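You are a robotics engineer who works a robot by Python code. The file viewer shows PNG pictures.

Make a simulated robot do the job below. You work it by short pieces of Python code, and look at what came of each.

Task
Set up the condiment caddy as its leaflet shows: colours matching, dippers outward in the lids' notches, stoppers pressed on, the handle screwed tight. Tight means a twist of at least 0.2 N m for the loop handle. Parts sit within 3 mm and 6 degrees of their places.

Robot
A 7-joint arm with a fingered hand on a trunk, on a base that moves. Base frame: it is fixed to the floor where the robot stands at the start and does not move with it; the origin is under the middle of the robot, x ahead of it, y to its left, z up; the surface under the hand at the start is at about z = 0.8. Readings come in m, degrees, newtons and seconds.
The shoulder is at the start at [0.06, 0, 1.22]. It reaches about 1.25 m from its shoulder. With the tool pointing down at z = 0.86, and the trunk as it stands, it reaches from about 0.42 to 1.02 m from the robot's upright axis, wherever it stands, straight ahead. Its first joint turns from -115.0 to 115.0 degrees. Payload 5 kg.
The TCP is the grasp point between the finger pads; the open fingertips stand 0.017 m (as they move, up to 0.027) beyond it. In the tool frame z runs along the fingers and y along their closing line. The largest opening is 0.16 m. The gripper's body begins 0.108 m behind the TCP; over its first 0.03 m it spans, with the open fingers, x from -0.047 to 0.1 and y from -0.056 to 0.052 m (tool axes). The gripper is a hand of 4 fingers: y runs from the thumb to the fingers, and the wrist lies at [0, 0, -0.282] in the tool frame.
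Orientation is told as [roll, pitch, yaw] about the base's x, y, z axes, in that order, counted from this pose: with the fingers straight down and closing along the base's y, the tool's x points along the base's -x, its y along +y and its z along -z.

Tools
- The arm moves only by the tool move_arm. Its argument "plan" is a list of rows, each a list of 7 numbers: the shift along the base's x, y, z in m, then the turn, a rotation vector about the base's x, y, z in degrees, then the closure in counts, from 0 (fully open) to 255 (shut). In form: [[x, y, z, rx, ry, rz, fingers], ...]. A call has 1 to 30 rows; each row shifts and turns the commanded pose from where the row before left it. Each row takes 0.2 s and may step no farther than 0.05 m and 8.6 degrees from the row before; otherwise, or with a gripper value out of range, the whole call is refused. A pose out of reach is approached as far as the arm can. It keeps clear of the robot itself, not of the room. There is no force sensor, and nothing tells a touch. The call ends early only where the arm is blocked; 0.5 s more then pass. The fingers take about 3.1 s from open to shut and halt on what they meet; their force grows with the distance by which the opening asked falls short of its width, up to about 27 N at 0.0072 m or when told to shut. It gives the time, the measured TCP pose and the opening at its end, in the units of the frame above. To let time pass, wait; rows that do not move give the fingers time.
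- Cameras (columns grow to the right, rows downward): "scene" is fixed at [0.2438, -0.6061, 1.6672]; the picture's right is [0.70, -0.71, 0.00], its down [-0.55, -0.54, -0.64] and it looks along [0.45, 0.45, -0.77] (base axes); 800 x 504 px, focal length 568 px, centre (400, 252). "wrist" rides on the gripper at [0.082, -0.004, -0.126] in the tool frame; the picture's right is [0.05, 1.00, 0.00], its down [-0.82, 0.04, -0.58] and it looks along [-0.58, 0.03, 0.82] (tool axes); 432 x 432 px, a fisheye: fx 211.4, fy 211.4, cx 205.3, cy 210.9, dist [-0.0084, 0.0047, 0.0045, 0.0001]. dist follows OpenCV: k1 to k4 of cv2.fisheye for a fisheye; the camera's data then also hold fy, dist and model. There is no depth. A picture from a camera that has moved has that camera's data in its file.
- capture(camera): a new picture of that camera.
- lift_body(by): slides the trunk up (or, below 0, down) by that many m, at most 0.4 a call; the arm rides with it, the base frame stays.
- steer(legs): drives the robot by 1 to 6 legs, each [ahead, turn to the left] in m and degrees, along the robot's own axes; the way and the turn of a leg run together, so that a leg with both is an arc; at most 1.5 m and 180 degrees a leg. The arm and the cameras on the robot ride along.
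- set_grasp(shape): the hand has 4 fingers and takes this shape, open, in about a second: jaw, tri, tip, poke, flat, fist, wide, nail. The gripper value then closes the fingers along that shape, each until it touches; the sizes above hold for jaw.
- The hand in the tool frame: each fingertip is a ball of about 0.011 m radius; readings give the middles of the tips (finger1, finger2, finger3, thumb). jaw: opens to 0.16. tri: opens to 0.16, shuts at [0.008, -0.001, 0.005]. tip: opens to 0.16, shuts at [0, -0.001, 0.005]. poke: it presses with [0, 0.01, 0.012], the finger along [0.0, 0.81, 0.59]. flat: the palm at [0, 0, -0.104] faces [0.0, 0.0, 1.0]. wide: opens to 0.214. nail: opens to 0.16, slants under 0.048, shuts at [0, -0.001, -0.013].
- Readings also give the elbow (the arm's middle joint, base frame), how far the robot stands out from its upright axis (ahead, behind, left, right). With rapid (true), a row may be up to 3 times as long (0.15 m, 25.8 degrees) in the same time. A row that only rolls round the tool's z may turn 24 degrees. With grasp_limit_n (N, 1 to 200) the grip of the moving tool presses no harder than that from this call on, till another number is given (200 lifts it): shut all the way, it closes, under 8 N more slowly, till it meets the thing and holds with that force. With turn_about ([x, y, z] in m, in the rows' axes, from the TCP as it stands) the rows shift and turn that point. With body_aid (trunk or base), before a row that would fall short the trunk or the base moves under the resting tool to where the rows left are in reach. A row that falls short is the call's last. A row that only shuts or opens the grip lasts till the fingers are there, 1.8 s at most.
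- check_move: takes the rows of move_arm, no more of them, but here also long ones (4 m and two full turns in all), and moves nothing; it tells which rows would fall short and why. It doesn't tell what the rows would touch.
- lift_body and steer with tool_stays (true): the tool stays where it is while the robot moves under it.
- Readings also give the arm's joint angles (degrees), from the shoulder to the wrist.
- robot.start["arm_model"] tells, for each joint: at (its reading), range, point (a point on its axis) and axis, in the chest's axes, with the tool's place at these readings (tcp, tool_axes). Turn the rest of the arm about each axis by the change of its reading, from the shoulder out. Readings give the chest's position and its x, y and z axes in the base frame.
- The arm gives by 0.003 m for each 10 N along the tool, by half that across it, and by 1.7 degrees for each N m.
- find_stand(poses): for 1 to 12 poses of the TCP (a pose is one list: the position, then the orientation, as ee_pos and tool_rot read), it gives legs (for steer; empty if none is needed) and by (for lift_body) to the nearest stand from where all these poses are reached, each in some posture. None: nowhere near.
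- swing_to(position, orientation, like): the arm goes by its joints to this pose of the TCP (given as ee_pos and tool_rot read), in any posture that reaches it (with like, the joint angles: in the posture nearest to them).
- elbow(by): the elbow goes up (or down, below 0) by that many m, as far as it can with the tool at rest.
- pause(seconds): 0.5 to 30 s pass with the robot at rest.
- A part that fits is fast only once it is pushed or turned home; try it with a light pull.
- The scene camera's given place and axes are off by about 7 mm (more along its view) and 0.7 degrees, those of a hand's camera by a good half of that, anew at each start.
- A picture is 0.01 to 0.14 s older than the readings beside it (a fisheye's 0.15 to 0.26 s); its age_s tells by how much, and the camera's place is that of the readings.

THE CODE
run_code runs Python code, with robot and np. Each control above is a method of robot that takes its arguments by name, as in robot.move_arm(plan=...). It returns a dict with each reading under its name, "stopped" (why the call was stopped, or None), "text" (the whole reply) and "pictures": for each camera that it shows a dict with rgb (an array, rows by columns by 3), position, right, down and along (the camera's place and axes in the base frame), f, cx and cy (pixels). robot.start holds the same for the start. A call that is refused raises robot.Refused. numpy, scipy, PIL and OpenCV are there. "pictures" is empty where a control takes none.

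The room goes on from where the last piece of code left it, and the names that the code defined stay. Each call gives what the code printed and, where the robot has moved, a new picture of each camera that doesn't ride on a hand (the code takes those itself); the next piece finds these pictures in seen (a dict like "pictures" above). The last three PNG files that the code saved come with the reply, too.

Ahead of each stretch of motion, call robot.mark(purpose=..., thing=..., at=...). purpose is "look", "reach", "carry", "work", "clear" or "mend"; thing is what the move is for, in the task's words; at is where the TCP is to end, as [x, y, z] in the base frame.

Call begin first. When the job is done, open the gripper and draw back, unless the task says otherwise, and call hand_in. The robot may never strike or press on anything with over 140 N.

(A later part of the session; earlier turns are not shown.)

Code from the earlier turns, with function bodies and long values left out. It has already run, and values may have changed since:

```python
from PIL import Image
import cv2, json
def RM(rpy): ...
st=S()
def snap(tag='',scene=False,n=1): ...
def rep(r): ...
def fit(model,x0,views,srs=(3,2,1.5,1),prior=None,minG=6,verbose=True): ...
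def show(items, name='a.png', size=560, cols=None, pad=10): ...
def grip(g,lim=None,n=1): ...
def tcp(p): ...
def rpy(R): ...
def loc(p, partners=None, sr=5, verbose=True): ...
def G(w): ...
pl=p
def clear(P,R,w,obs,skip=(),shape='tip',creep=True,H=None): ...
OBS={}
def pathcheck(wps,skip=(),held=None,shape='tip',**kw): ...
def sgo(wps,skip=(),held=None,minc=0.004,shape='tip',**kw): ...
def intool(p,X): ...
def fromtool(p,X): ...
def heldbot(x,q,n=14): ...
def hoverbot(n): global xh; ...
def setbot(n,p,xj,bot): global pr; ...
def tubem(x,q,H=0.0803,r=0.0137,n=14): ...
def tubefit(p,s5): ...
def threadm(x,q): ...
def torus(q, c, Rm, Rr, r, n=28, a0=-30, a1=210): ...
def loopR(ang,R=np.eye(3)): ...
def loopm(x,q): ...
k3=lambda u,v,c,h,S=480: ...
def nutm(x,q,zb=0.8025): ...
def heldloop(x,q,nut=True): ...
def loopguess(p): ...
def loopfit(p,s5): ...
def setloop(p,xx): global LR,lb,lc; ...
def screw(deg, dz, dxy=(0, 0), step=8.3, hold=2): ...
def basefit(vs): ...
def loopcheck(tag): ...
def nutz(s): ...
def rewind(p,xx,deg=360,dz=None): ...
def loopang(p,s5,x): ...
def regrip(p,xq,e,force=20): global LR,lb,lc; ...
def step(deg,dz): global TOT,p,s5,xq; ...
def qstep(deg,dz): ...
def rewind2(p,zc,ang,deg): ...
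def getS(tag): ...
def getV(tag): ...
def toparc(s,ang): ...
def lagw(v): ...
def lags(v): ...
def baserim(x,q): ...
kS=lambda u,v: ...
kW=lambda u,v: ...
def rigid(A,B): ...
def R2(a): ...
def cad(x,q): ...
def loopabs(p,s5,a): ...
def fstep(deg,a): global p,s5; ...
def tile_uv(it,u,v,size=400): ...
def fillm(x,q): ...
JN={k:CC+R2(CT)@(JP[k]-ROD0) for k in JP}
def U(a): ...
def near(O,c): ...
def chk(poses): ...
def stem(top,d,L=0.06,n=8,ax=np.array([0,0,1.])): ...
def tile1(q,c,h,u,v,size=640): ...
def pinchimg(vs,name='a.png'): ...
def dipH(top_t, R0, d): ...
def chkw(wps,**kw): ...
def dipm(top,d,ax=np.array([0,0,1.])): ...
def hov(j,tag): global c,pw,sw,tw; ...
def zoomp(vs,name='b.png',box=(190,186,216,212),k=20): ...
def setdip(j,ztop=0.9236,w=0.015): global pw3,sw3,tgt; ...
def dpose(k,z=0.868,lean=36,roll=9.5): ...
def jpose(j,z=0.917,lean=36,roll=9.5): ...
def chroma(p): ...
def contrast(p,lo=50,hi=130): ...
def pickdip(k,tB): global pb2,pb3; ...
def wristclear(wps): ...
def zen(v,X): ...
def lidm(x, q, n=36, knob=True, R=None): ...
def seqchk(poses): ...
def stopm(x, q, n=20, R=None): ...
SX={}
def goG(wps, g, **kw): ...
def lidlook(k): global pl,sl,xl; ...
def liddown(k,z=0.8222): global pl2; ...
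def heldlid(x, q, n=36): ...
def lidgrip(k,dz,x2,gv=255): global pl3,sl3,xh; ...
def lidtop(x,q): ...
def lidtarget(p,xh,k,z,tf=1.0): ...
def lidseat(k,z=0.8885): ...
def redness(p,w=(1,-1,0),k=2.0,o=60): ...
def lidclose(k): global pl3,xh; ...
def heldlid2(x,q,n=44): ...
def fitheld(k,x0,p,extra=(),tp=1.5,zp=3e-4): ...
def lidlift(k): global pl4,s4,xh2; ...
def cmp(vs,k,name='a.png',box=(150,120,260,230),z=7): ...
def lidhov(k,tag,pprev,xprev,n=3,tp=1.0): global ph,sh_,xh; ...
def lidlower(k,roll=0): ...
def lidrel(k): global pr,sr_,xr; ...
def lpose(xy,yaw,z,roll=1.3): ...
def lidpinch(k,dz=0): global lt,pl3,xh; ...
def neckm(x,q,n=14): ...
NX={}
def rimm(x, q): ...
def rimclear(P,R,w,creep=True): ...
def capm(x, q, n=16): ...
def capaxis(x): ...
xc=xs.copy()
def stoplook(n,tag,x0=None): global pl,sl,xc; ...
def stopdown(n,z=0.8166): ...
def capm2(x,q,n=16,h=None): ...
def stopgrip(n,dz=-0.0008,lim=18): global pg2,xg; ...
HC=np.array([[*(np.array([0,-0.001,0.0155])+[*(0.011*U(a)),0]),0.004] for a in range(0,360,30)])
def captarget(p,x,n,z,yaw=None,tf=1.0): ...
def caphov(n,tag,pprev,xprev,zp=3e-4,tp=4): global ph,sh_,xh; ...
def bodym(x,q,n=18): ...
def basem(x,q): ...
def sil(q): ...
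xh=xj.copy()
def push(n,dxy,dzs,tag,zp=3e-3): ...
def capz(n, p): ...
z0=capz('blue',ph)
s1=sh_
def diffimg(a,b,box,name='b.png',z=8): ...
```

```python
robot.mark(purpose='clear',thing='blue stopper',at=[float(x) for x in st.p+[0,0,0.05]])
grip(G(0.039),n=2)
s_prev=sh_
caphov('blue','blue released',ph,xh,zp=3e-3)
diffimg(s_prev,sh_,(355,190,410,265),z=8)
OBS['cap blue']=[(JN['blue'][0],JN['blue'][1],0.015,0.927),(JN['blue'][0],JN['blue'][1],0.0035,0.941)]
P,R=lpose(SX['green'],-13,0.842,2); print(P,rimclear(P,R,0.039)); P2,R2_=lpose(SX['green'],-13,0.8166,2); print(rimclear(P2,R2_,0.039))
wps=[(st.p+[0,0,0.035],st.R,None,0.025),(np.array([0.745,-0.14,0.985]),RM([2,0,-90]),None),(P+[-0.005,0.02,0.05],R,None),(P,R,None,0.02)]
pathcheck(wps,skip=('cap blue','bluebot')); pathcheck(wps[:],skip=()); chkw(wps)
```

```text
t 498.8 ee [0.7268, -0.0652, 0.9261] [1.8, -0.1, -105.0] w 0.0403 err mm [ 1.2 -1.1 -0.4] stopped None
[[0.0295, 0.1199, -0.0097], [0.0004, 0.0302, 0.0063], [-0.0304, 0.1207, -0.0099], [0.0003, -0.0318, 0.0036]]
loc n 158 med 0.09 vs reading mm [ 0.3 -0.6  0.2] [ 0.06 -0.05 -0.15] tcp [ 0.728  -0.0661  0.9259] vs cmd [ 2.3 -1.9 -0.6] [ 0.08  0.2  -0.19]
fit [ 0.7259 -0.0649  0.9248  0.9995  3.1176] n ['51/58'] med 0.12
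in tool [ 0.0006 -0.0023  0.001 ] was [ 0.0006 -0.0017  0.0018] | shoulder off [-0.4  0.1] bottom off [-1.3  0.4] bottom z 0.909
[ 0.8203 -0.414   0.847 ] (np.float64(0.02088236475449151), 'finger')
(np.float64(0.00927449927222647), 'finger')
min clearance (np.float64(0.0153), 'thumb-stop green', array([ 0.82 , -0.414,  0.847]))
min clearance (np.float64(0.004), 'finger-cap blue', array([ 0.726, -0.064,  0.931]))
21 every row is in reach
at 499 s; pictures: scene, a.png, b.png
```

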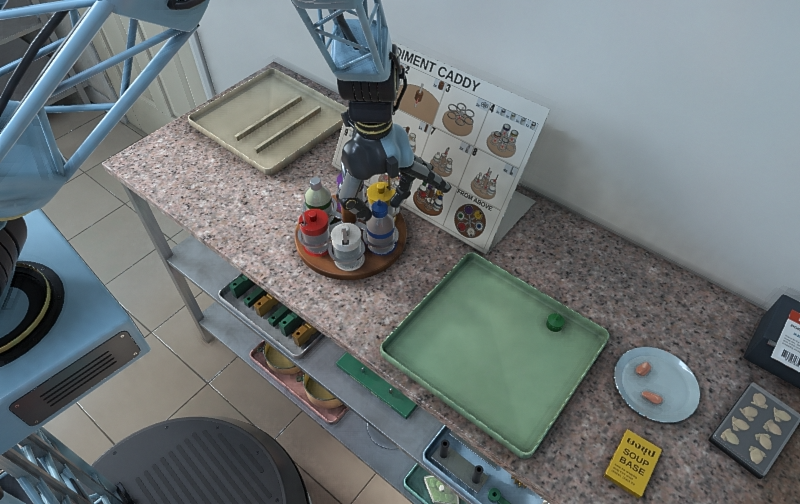

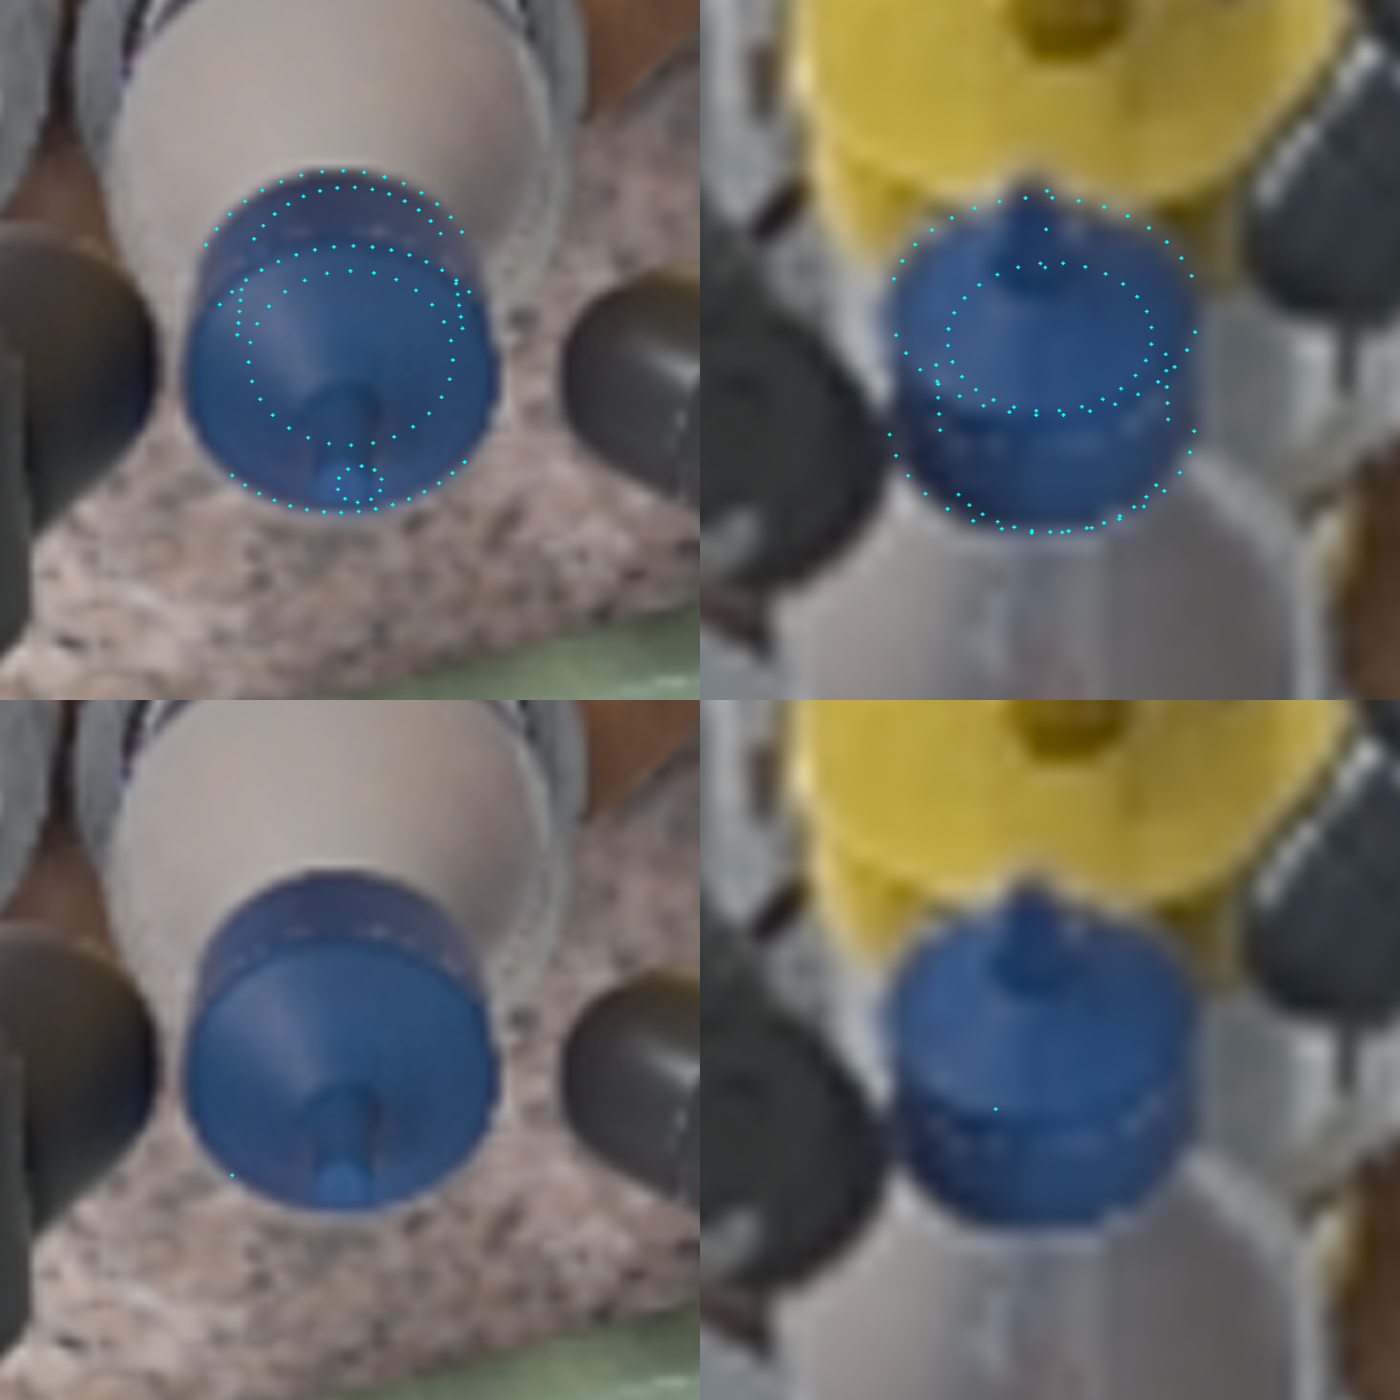

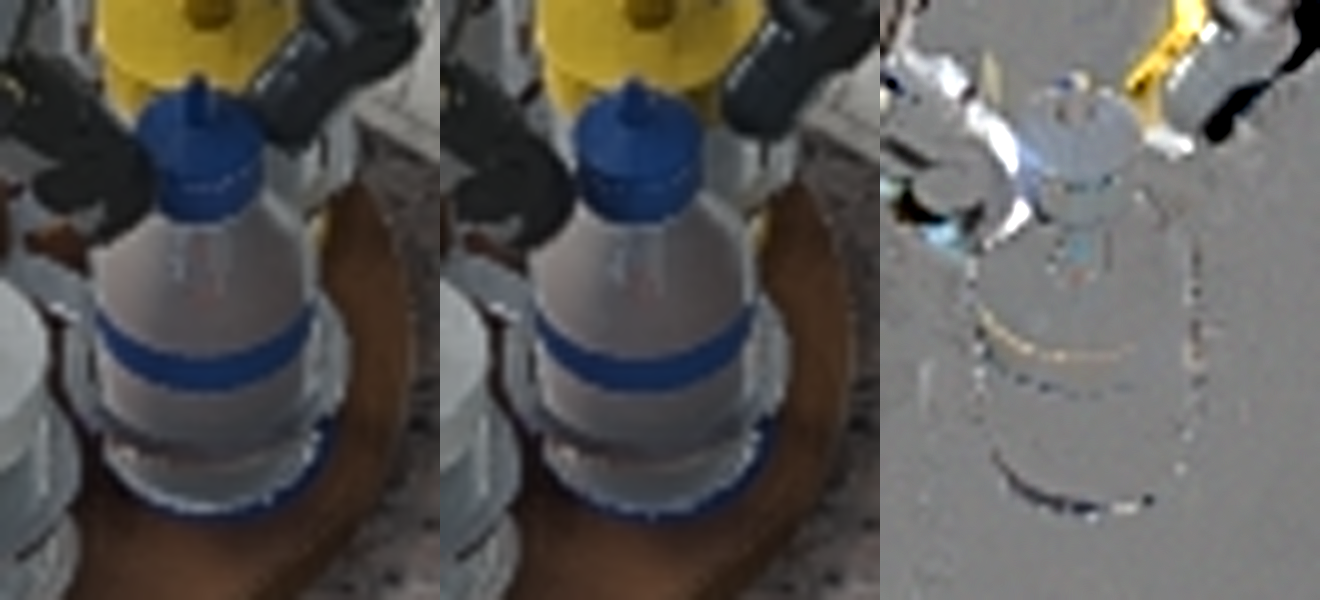

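```python
robot.mark(purpose='reach',thing='green stopper',at=[float(x) for x in P])
sgo(wps,skip=('cap blue','bluebot'))
stoplook('green','green stopper hover')
```

```text
min clearance (np.float64(0.0153), 'thumb-stop green', array([ 0.82 , -0.414,  0.847]))
t 503.3 ee [0.82, -0.4142, 0.8455] [1.7, 0.2, -13.1] w 0.0403 err mm [-0.3 -0.2 -1.5] stopped None
loc n 236 med 0.04 vs reading mm [-0.5 -1.5 -0.4] [0.09 0.06 0.04] tcp [ 0.8207 -0.4153  0.8446] vs cmd [ 0.4 -1.3 -2.4] [-0.17  0.28 -0.01]
fit [ 0.8203 -0.4142  0.8178 -0.      0.0004] n ['47/48'] med 0.25
shift [0.1 0.1] pinch-cap [ 0.2 -1.4] 0.8395589521087723 in tool [0.0005 0.0002 0.0268]
at 503 s; pictures: scene, a.png
```

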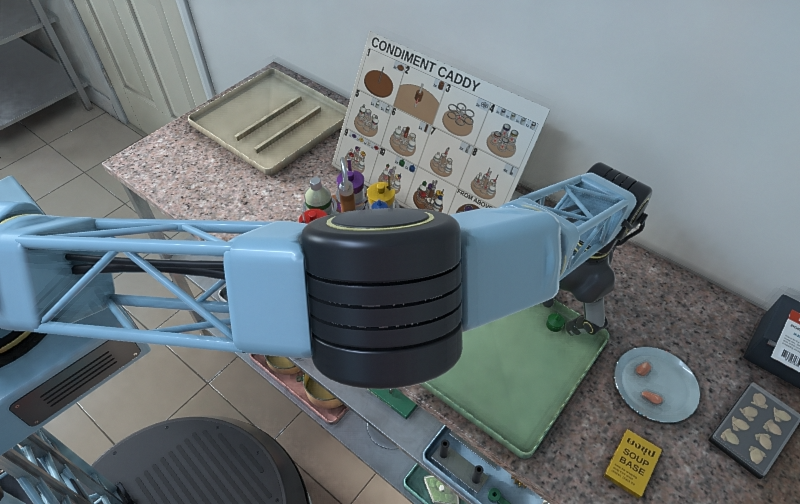

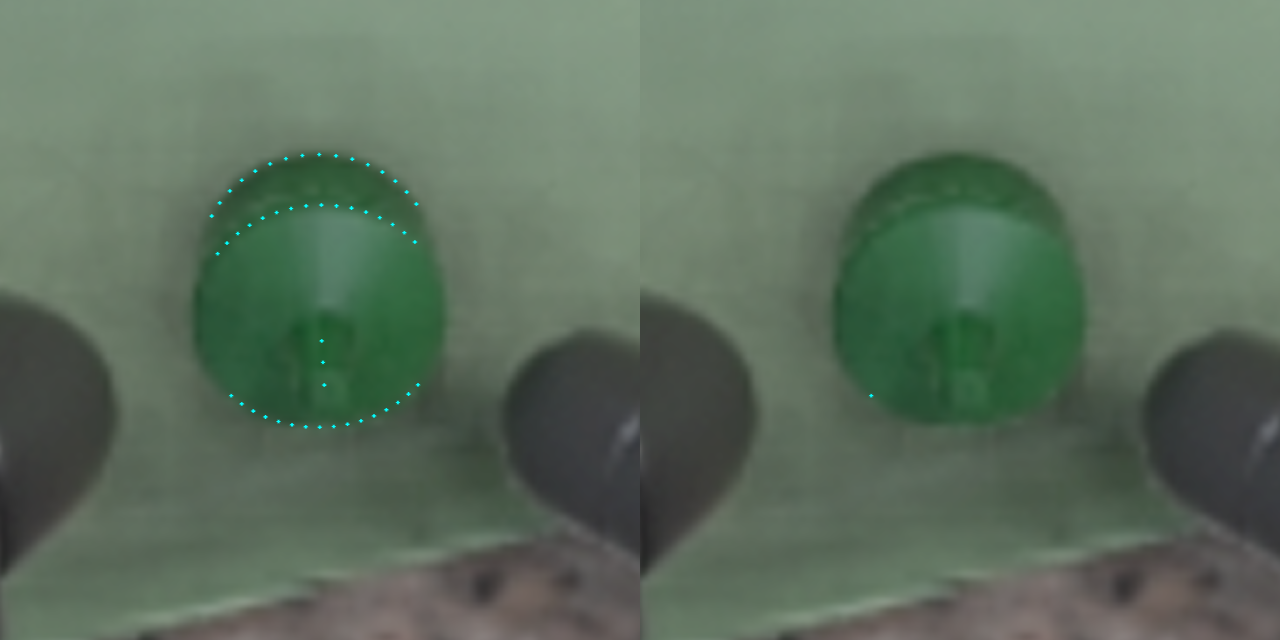

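```python
stopdown('green')
print(rimclear(*tcp(pl),0.04))
```

```text
[-0.0002  0.0014 -0.023 ]
t 505.0 ee [0.8221, -0.4139, 0.8242] [1.7, 0.2, -13.1] w 0.0403 err mm [ 2.1 -1.3  0.1] stopped None
loc n 132 med 0.04 vs reading mm [-0.8 -1.5 -1. ] [0.04 0.02 0.04] tcp [ 0.8212 -0.4152  0.8224] vs cmd [ 1.1 -2.7 -1.7] [-0.24  0.27 -0.06]
fit [ 0.8203 -0.4142  0.8178 -0.0001  0.0003] n ['47/48'] med 0.2
shift [0.1 0.1] pinch-cap [ 0.8 -1.4] 0.8173741266513345 in tool [0.0011 0.0007 0.0046]
[np.float64(0.841), np.float64(0.817), np.float64(0.8386), np.float64(0.8174)]
(np.float64(0.008754998813864557), 'finger')
at 505 s; pictures: scene, a.png
```

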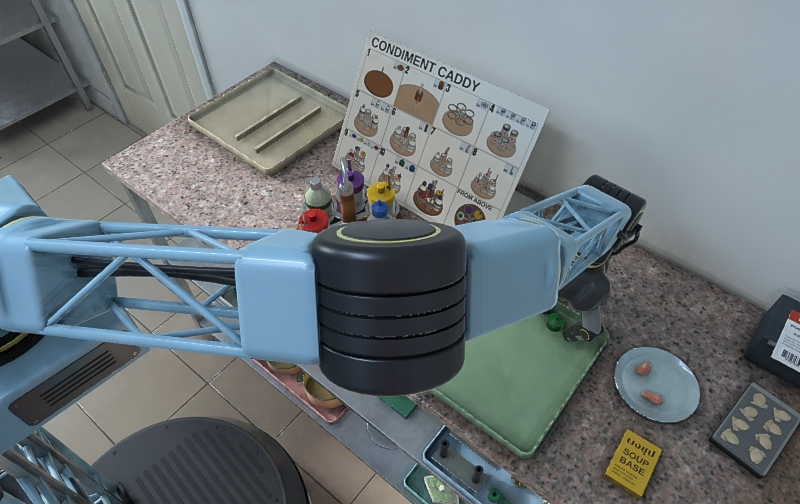

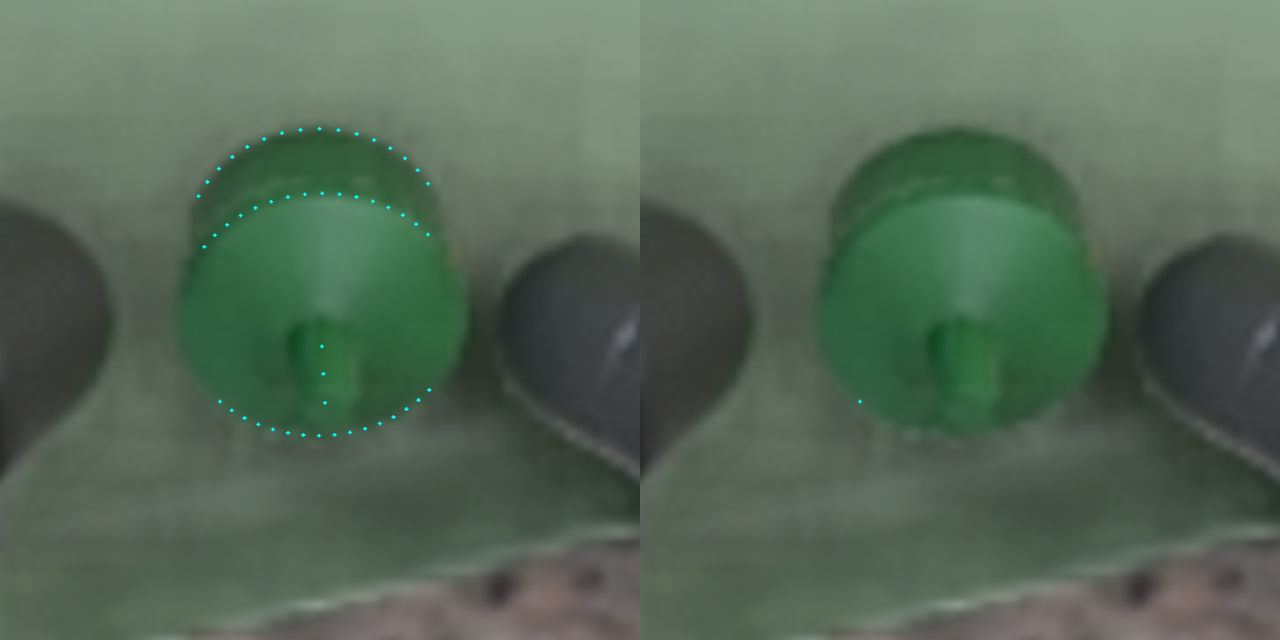

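```python
n='green'; d=np.array([-0.0007,0.0010,-0.0013])
r=robot.move_arm(plan=[[*map(float,d),0,0,0,G(0.036)],[0,0,0,0,0,0,255]],grasp_limit_n=18); st.p=st.p+d; st.g=255; rep(r); print(r['fingertips'])
pg2=loc(snap(n+' stopper gripped',n=3))
xg=fit(capm2,[*xc[:3],0,0],[pg2],srs=(3,2,1.5,1),prior=[.003,.003,1e-4,5,5],minG=3); print('in tool',intool(pg2,xg[:3]),[fromtool(pg2,t)[2].round(4) for t in st.last['fingertips']])
show([(pg2,capm2(xg,pg2),xg[:3],46),(contrast(pg2,10,170),capm(xg,pg2)[:1],xg[:3],46)],'a.png',640)
```

```text
t 506.1 ee [0.8196, -0.4136, 0.8214] [1.7, 0.1, -13.1] w 0.0304 err mm [ 0.3 -2.  -1.4] stopped None
[[0.0306, 0.1089, -0.003], [0.0004, 0.0217, 0.0041], [-0.0297, 0.1083, -0.0011], [0.0004, -0.0264, 0.0034]]
loc n 117 med 0.04 vs reading mm [ 0.2 -0.6 -0.9] [0.02 0.03 0.04] tcp [ 0.8196 -0.4138  0.8211] vs cmd [ 0.3 -2.3 -1.6] [-0.25  0.22 -0.02]
fit [ 0.8201 -0.4159  0.8178 -2.0803  1.1245] n ['54/58'] med 0.12
in tool [-0.0009 -0.002   0.0033] [np.float64(0.8275), np.float64(0.8177), np.float64(0.8254), np.float64(0.8169)]
at 506 s; pictures: scene, a.png
```

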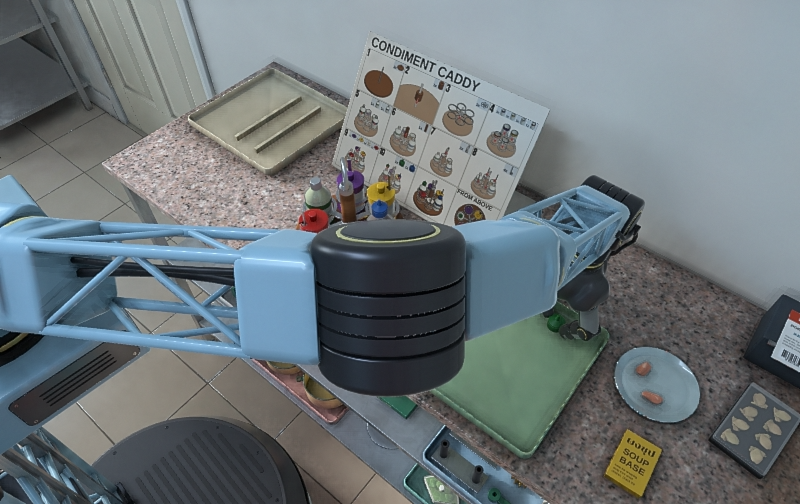

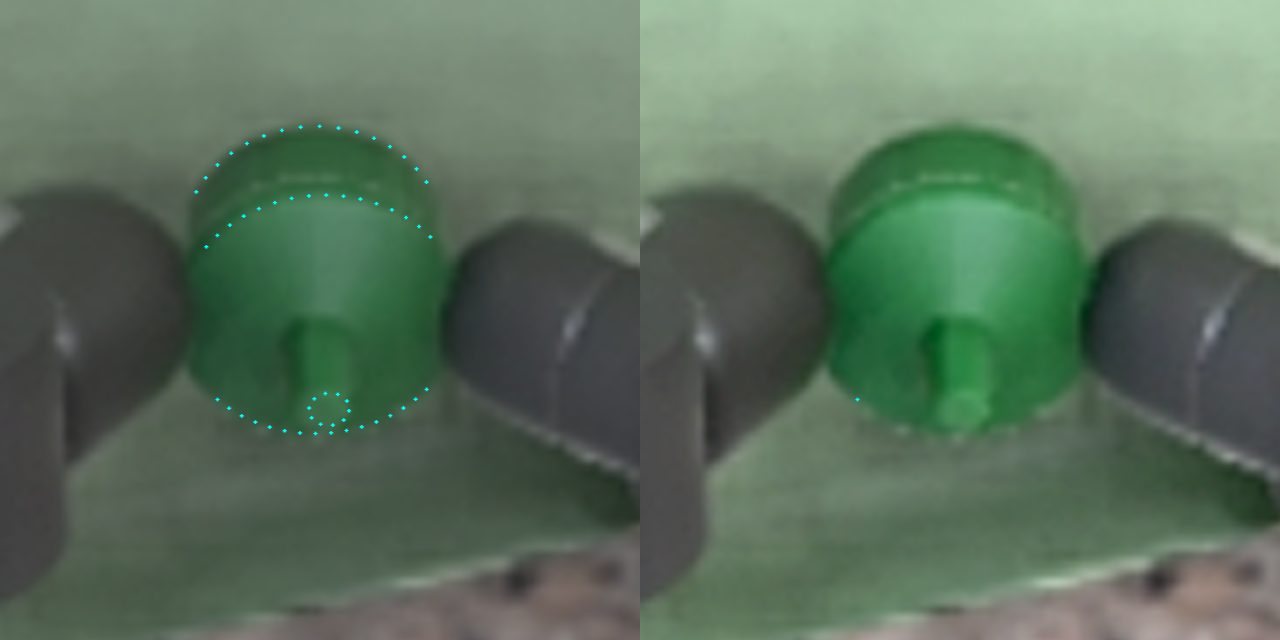

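```python
OBS.pop('stop green',None)
for yaw in (-90,-75,-60,-45):
    P,R=captarget(pg2,xg,'green',0.9425,yaw=yaw,tf=0)
    print(yaw,P,rpy(R).round(1),clear(P+[0,0,-0.02],R,0.03,OBS,skip=('greenbot',)))
for yaw in (-75,-90):
    P,R=captarget(pg2,xg,'green',0.9425,yaw=yaw,tf=0)
    wps=[(st.p+[0,0,0.02],st.R,None,0.012),(np.array([0.79,-0.36,0.94]),RM([2,0,-22]),None),(np.array([0.66,-0.12,1.02]),RM([2,0,-50]),None),(np.array([0.645,0.03,1.02]),RM([2,0,yaw+5]),None),(P+[0,0.003,0.04],R,None),(P,R,None,0.018)]
    pathcheck(wps,skip=('greenbot',),held=HC); chkw(wps)
```

```text
-90 [0.6904 0.0803 0.9475] [  2.   0. -90.] (np.float64(0.010822499500616959), 'spare-dip purple')
-75 [0.6901 0.0808 0.9475] [  2.   0. -75.] (np.float64(0.003082004080822414), 'spare-dip purple')
-60 [0.6897 0.0811 0.9475] [  2.   0. -60.] (np.float64(0.018752450679393136), 'spare-dip purple')
-45 [0.6892 0.0814 0.9475] [  2.   0. -45.] (np.float64(0.025322857177452387), 'thumb-on red')
min clearance (np.float64(0.0066), 'spare-loop', array([ 0.654, -0.064,  1.02 ]))
25 every row is in reach
min clearance (np.float64(0.0099), 'spare-loop', array([ 0.654, -0.06 ,  1.02 ]))
26 every row is in reach
at 506 s; pictures: scene
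```

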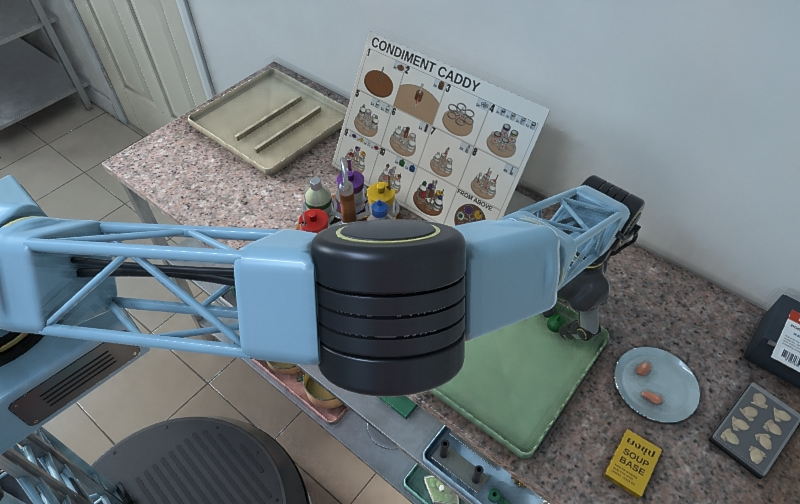

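```python
for yaw in (-90,-93,-96,-99,-102):
    P,R=captarget(pg2,xg,'green',0.9425,yaw=yaw,tf=0)
    print(yaw,P,rpy(R).round(1),clear(P+[0,0,-0.022],R,0.03,OBS,skip=('greenbot',)),clear(P+[0,0,-0.022],R,0.04,OBS,skip=('greenbot',)))
yaw=-94
P,R=captarget(pg2,xg,'green',0.9425,yaw=yaw,tf=0)
wps=[(st.p+[0,0,0.02],st.R,None,0.012),(np.array([0.795,-0.36,0.95]),RM([2,0,-22]),None),(np.array([0.70,-0.16,1.045]),RM([2,0,-50]),None),(np.array([0.675,0.05,1.045]),RM([2,0,yaw+6]),None),(P+[0,0.003,0.05],R,None),(P,R,None,0.018)]
pathcheck(wps,skip=('greenbot',),held=HC); chkw(wps)
```

```text
-90 [0.6904 0.0803 0.9475] [  2.   0. -90.] (np.float64(0.010375827330211486), 'spare-dip purple') (np.float64(0.010375827330211486), 'spare-dip purple')
-93 [0.6905 0.0802 0.9475] [  2.   0. -93.] (np.float64(0.014195925586317161), 'spare-dip purple') (np.float64(0.014195925586317161), 'spare-dip purple')
-96 [0.6905 0.0801 0.9475] [  2.   0. -96.] (np.float64(0.013987437258152003), 'spare-loop') (np.float64(0.013987437258152003), 'spare-loop')
-99 [0.6905 0.08   0.9475] [  2.   0. -99.] (np.float64(0.011033368938141263), 'spare-loop') (np.float64(0.011033368938141263), 'spare-loop')
-102 [0.6906 0.0799 0.9475] [   2.    0. -102.] (np.float64(0.007860071785132065), 'spare-loop') (np.float64(0.007860071785132065), 'spare-loop')
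min clearance (np.float64(0.0219), 'spare-loop', array([0.69 , 0.08 , 0.947]))
25 every row is in reach
at 506 s; pictures: scene
```

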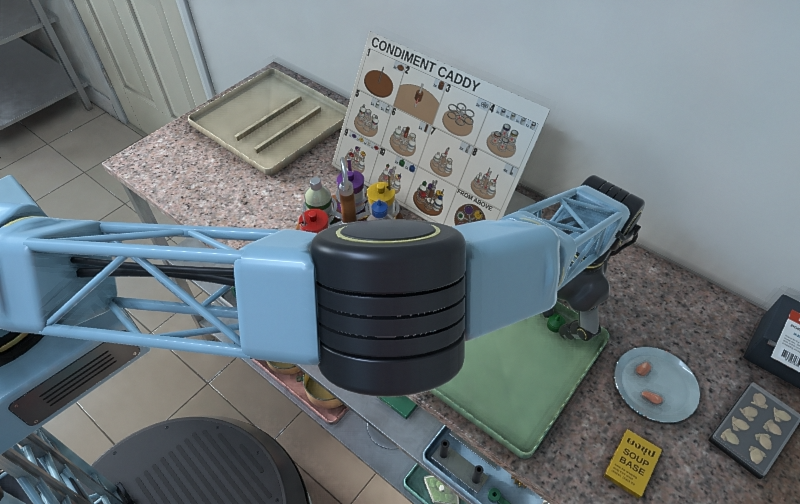

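```python
robot.mark(purpose='carry',thing='green stopper',at=[float(x) for x in P])
sgo(wps,skip=('greenbot',),held=HC)
caphov('green','green over neck',pg2,xg)
```

```text
min clearance (np.float64(0.0219), 'spare-loop', array([0.69 , 0.08 , 0.947]))
t 511.2 ee [0.691, 0.0787, 0.9473] [1.6, 0.1, -94.2] w 0.03 err mm [ 0.5 -1.5 -0.2] stopped None
loc n 827 med 0.1 vs reading mm [ 0.5  0.8 -0.6] [-0.03 -0.02  0.06] tcp [0.6918 0.0795 0.9465] vs cmd [ 1.3 -0.7 -1. ] [ 0.18  0.38 -0.14]
fit [ 0.6899  0.0793  0.9432 -2.4984  0.1098] n ['54/58'] med 0.2
in tool [-0.0003 -0.002   0.0033] was [-0.0009 -0.002   0.0033] | shoulder off [1.1 2.2] bottom off [1.  1.5] bottom z 0.9274
at 511 s; pictures: scene, a.png
```

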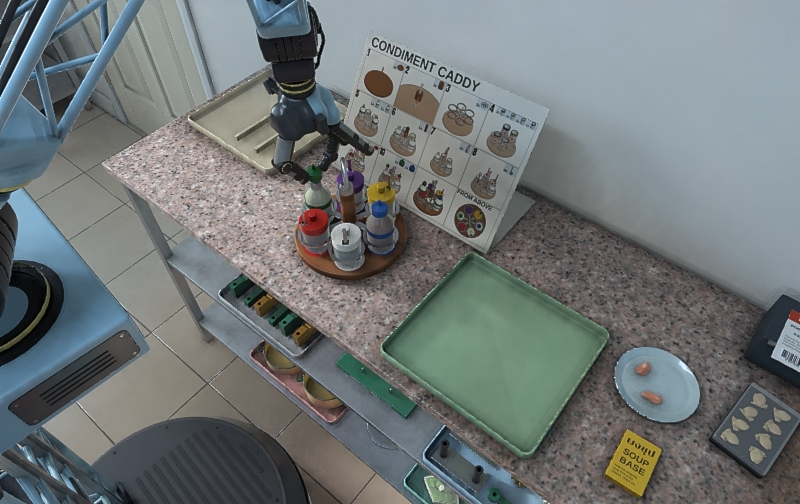

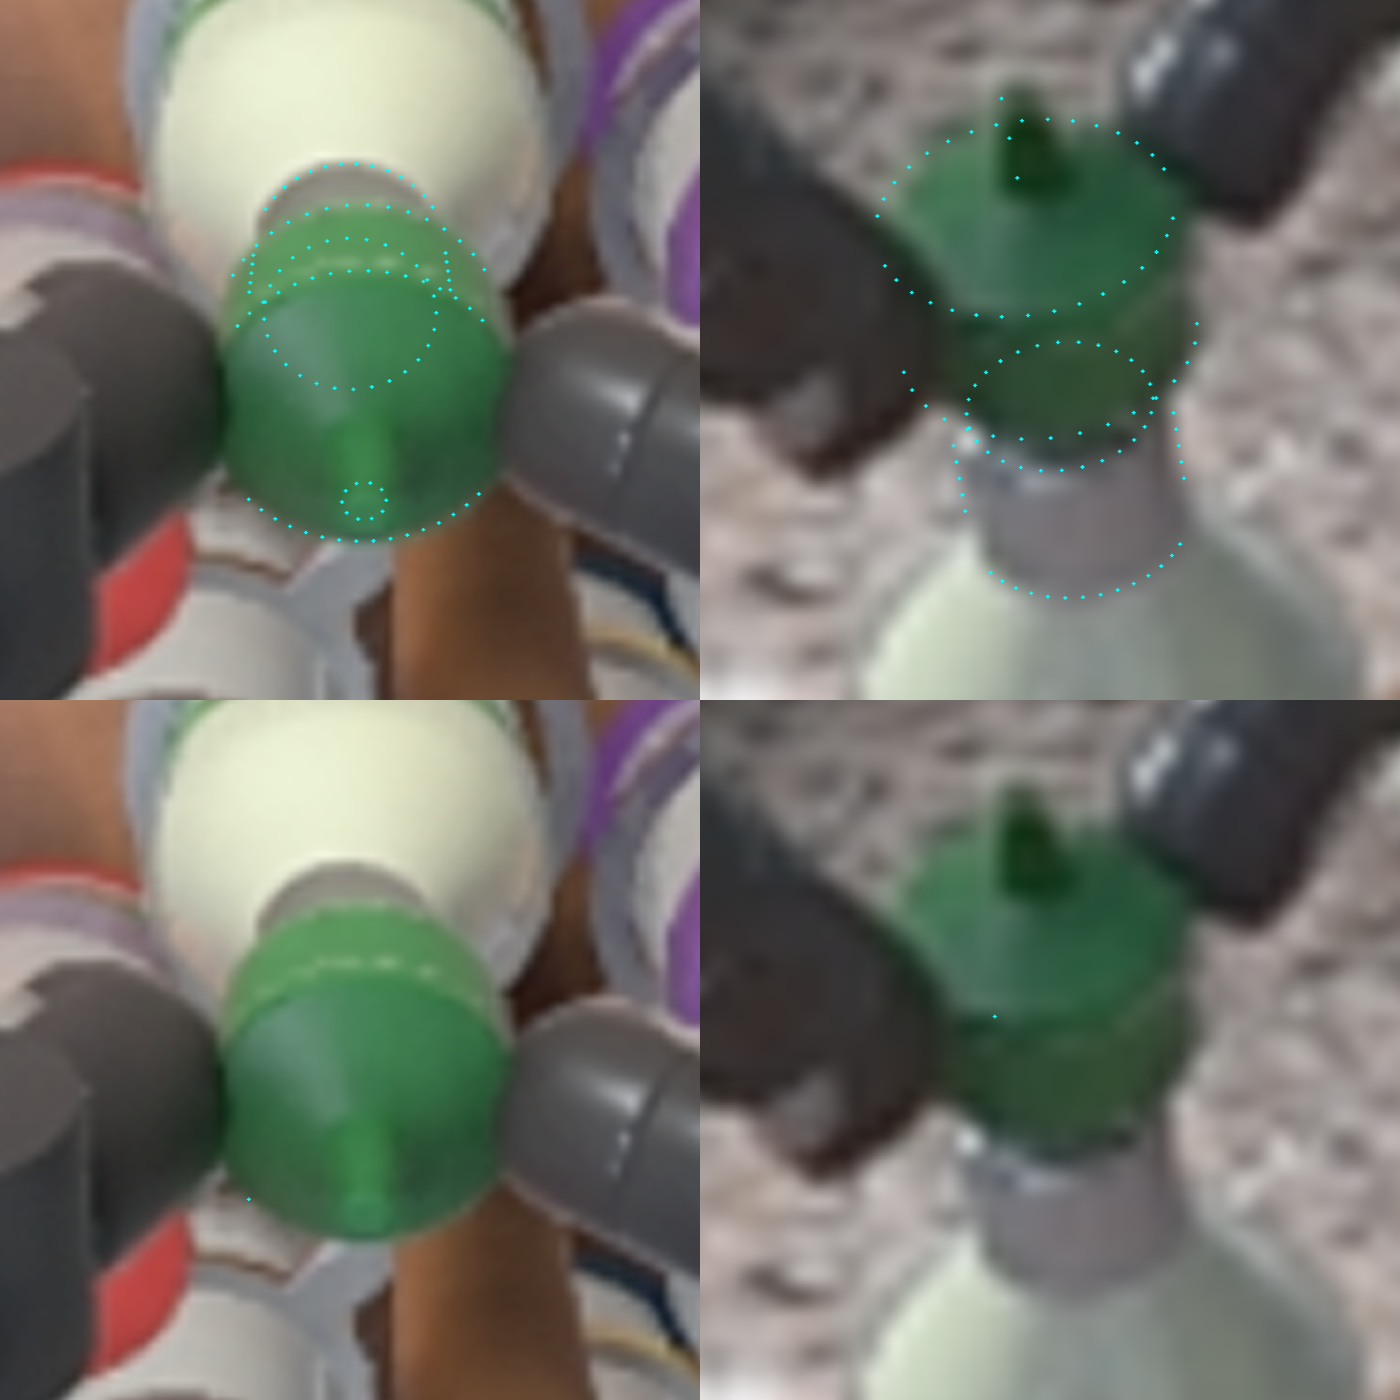

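```python
print(NX['green'])
xb=fit(basem,JN['green'],[ph],srs=(2,1.5,1),prior=[.002,.002],minG=3); print(xb, (xb-JN['green'])*1e3)
gs=redness(sh_,(-1,1,0),k=2.5,o=110)
xj=fit(capm2,xh,[ph,gs],srs=(3,2,1.5,1),prior=[.002,.002,.003,4,4],minG=3); print(intool(ph,xj[:3]), (xj[:2]-xb)*1e3)
xj0=fit(capm2,[*xh[:3],0,0],[ph,gs],srs=(3,2,1.5,1),prior=[.002,.002,.003,.01,.01],minG=3); print(intool(ph,xj0[:3]), (xj0[:2]-xb)*1e3)
cc=np.array([*JN['green'],0.927])
show([(ph,np.vstack([capm2(xj,ph),basem(xb,ph)]),cc,46),(gs,np.vstack([capm(xj,sh_),capaxis(xj),neckm(NX['green'],sh_)]),cc,18),(ph,np.vstack([capm2(xj0,ph),basem(xb,ph)]),cc,46),(sh_,np.vstack([capm(xj0,sh_),capaxis(xj0),neckm(NX['green'],sh_)]),cc,18)],'a.png',700)
```

```text
[0.6888 0.0771 0.9201 0.0092 0.011  0.0157]
fit [0.6886 0.0775] n ['16/16'] med 0.11
[0.6886 0.0775] [-0.2423  0.4114]
fit [ 0.6899  0.0785  0.9424 -0.5614  0.5365] n ['54/58', '41/48'] med 0.32
[-0.0011 -0.0019  0.004 ] [1.3584 1.0034]
fit [ 0.6899  0.0784  0.9423 -0.      0.    ] n ['49/58', '40/48'] med 0.29
[-0.0013 -0.0019  0.0041] [1.3062 0.8163]
at 511 s; pictures: a.png
```

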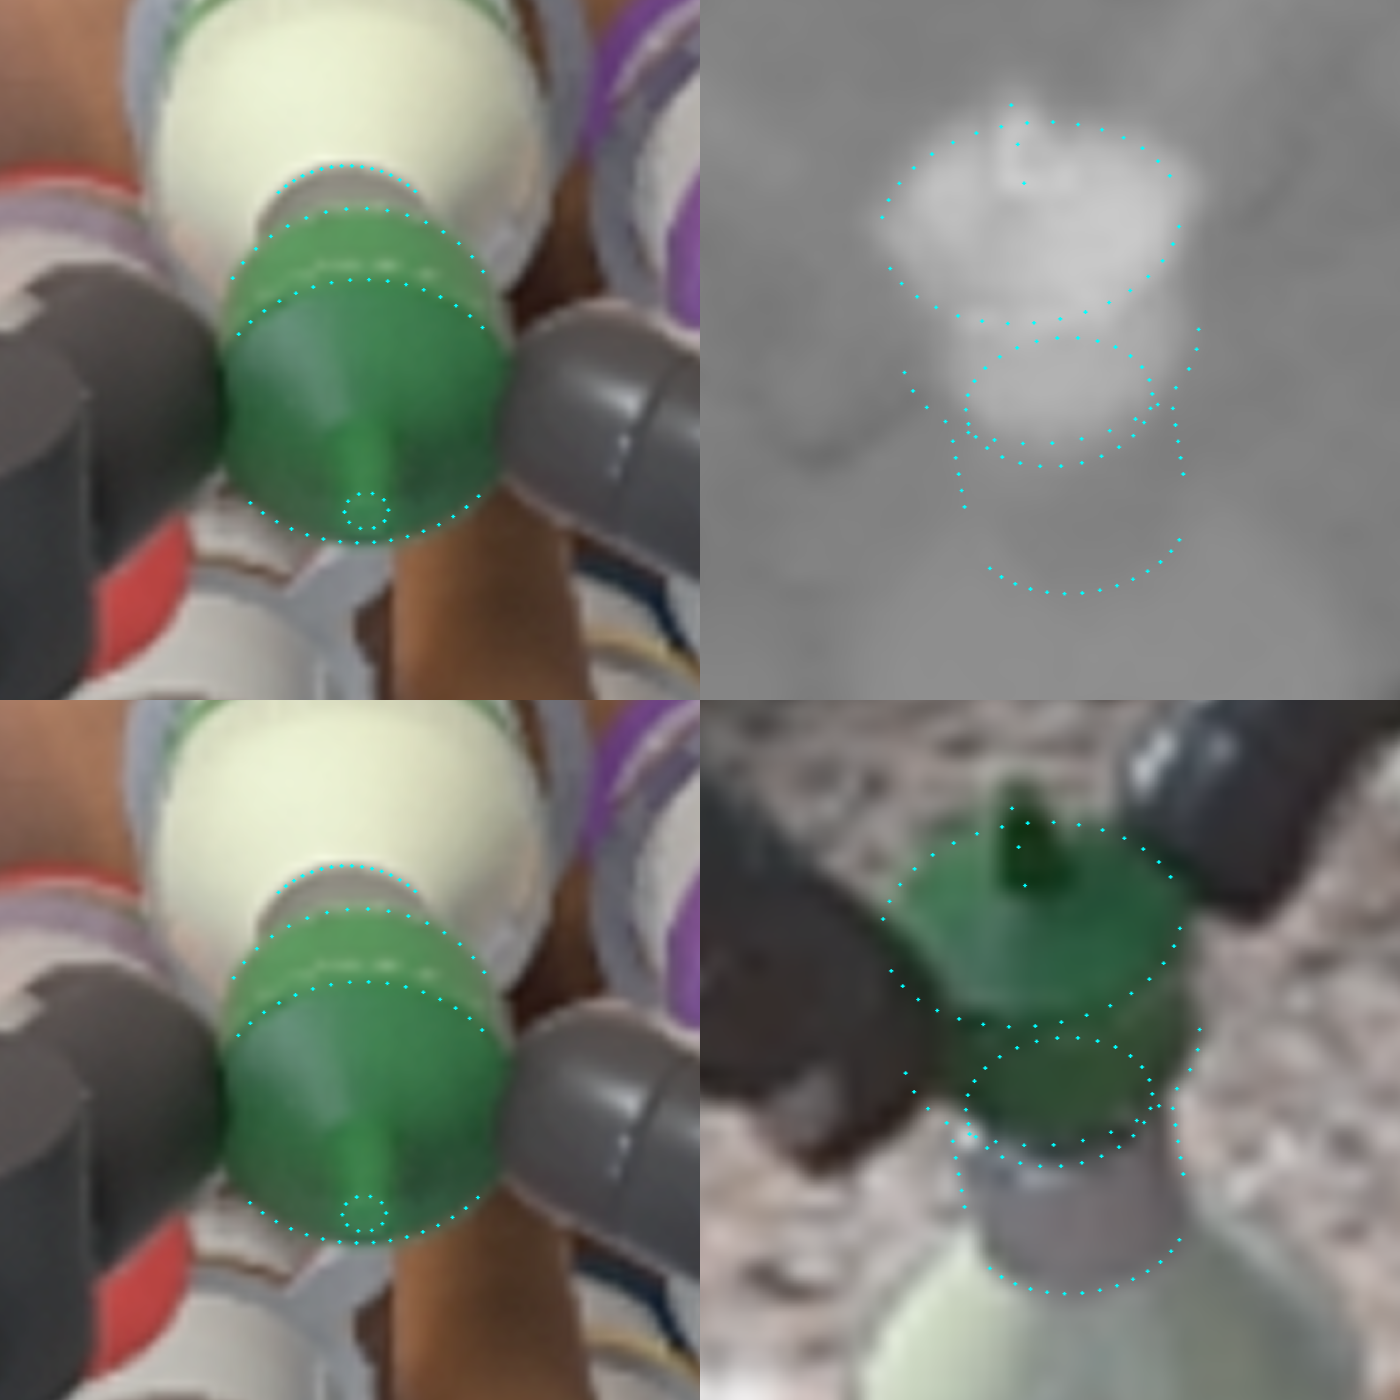

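```python
JN['green']=np.array([0.6886,0.0774]); NX['green'][:2]=JN['green']
xh=xj
push('green',[-0.0013,-0.0011],[-0.002,-0.0025],'green centred',zp=5e-4)
xb=fit(basem,JN['green'],[ph],srs=(2,1.5,1),prior=[.002,.002],minG=3)
gs=redness(sh_,(-1,1,0),k=2.5,o=110)
xj=fit(capm2,xh,[ph,gs],srs=(3,2,1.5,1),prior=[.002,.002,.003,4,4],minG=3); print(intool(ph,xj[:3]), (xj[:2]-xb)*1e3)
```

```text
t 512.1 ee [0.6893, 0.0769, 0.9433] [1.6, 0.1, -94.2] w 0.03 err mm [ 0.1 -2.2  0.3] stopped None
[[0.0004, 0.0217, 0.0041], [0.0004, -0.0264, 0.0034]]
loc n 811 med 0.09 vs reading mm [ 0.2 -0.  -1. ] [-0.1  -0.05  0.04] tcp [0.6905 0.0769 0.9416] vs cmd [ 1.3 -2.2 -1.3] [ 0.12  0.35 -0.16]
fit [ 0.6885  0.0763  0.9376 -3.2299  0.2192] n ['52/58'] med 0.2
in tool [-0.0007 -0.002   0.0039] was [-0.0011 -0.0019  0.004 ] | shoulder off [-0.1 -1.1] bottom off [-0.2 -2. ] bottom z 0.9219
[('blue', 'blue push 2', 0.9269, 0.9277, 0.9274, 0.9243, 0.9244, 0.0029), ('blue', 'blue push 3', 0.9229, 0.9267, 0.9269, 0.9247, 0.9244, 0.0025), ('blue', 'blue push 4', 0.9189, 0.9255, 0.9253, 0.9245, 0.9246, 0.0007), ('blue', 'blue pull', 0.9309, 0.9314, 0.9297, 0.9273, 0.9272, 0.0025), ('blue', 'blue set down', 0.9265, 0.9275, 0.9268, 0.9249, 0.9249, 0.0018), ('green', 'green centred', 0.943, 0.9433, 0.9416, 0.9376, 0.9379, 0.0037)]
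fit [0.6887 0.0775] n ['16/16'] med 0.02
fit [ 0.6886  0.0766  0.9382 -2.7949  0.1957] n ['53/58', '40/48'] med 0.32
[-0.0004 -0.0019  0.0034] [-0.0733 -0.8865]
at 512 s; pictures: scene, a.png
```

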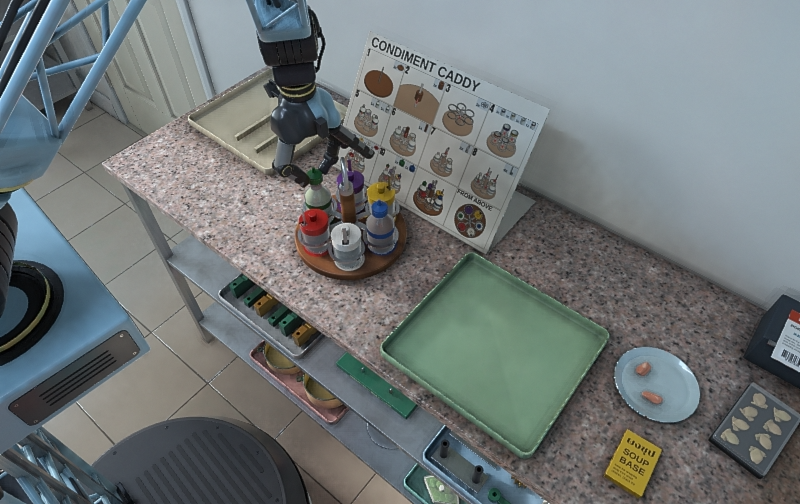

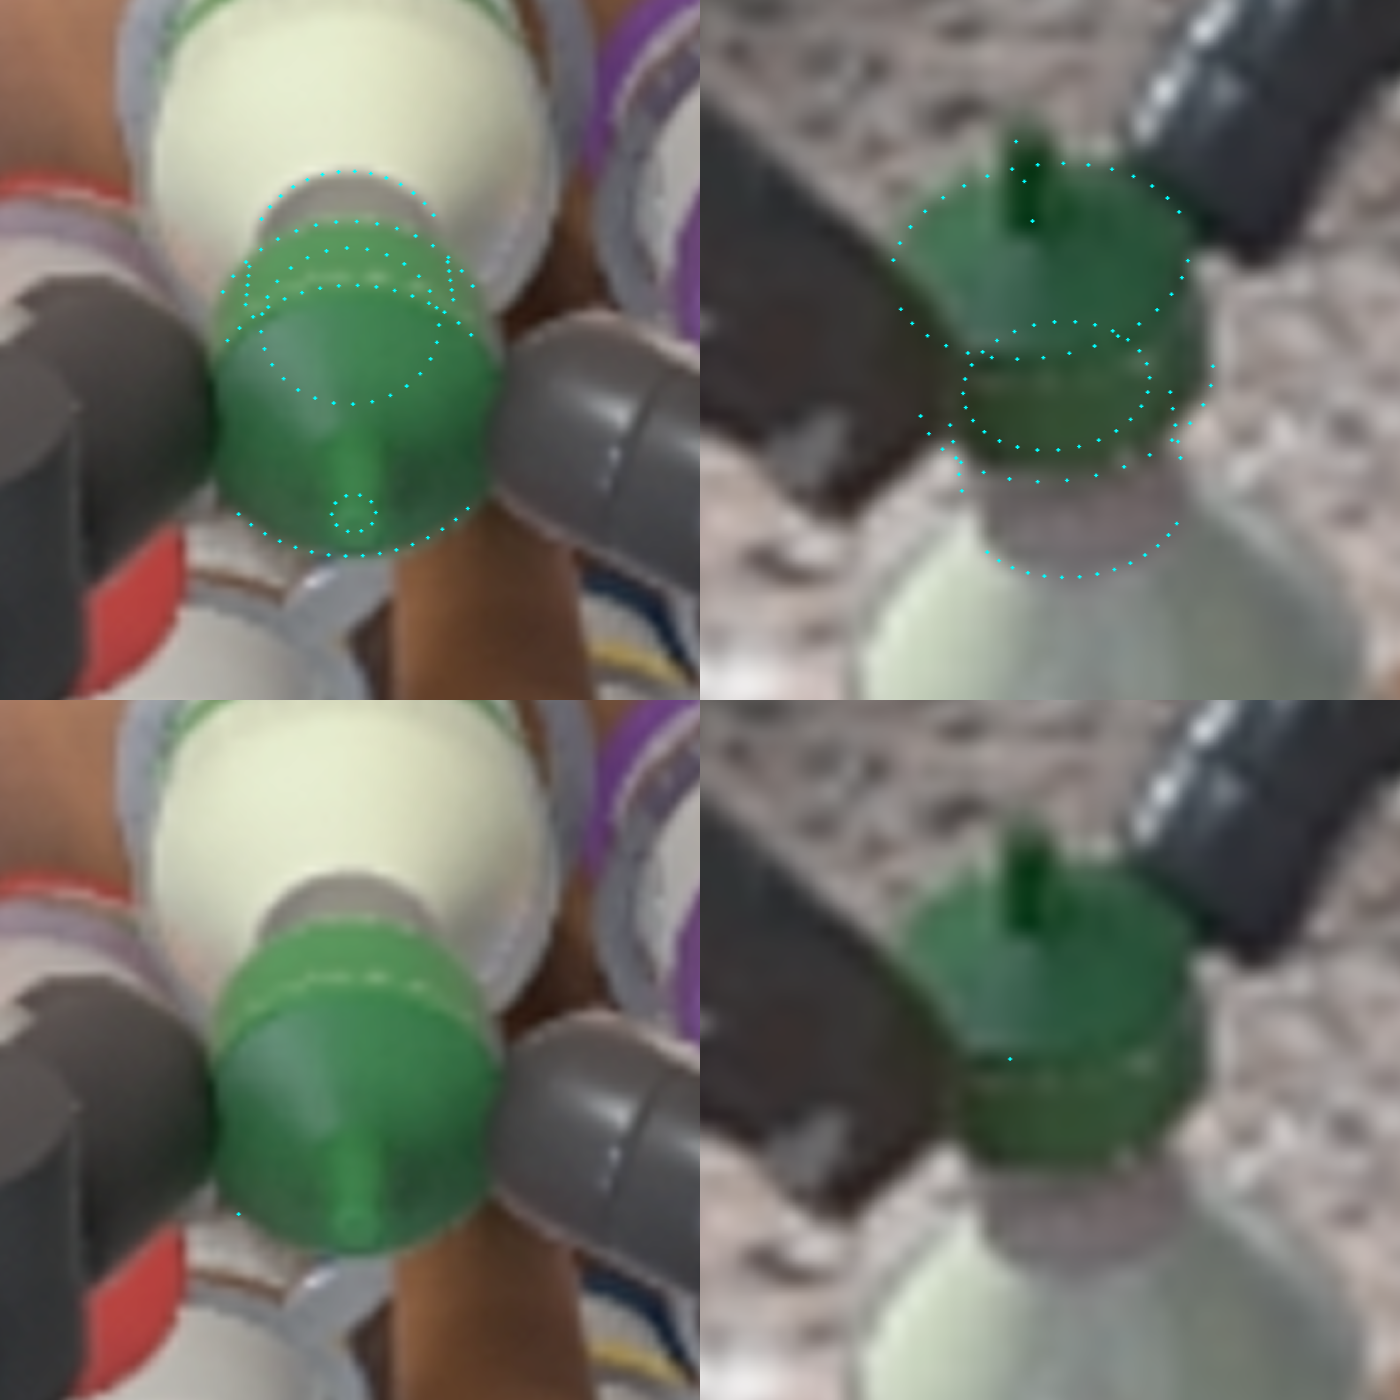

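```python
robot.mark(purpose='work',thing='green stopper',at=[float(st.p[0]),float(st.p[1]+0.001),0.925])
xh=xj
push('green',[0.0001,0.0010],[-0.0005,-0.003,-0.003,-0.003],'green push 1')
```

```text
t 513.4 ee [0.6908, 0.0796, 0.9328] [1.6, 0.1, -94.3] w 0.0299 err mm [ 1.5 -0.5 -0.7] stopped None
[[0.0004, 0.0217, 0.0041], [0.0004, -0.0264, 0.0034]]
loc n 788 med 0.1 vs reading mm [-0.2 -0.3 -0.3] [-0.   -0.02  0.1 ] tcp [0.6916 0.0792 0.9322] vs cmd [ 2.3 -0.8 -1.2] [ 0.18  0.41 -0.19]
fit [ 0.6898  0.0808  0.9326 -4.4012  0.318 ] n ['53/58'] med 0.11
in tool [ 0.0015 -0.0019 -0.0004] was [-0.0004 -0.0019  0.0034] | shoulder off [1.2 3.4] bottom off [1.1 2.2] bottom z 0.9169
[('blue', 'blue push 3', 0.9229, 0.9267, 0.9269, 0.9247, 0.9244, 0.0025), ('blue', 'blue push 4', 0.9189, 0.9255, 0.9253, 0.9245, 0.9246, 0.0007), ('blue', 'blue pull', 0.9309, 0.9314, 0.9297, 0.9273, 0.9272, 0.0025), ('blue', 'blue set down', 0.9265, 0.9275, 0.9268, 0.9249, 0.9249, 0.0018), ('green', 'green centred', 0.943, 0.9433, 0.9416, 0.9376, 0.9379, 0.0037), ('green', 'green push 1', 0.9335, 0.9328, 0.9322, 0.9326, 0.9296, 0.0025)]
at 513 s; pictures: scene, a.png
```

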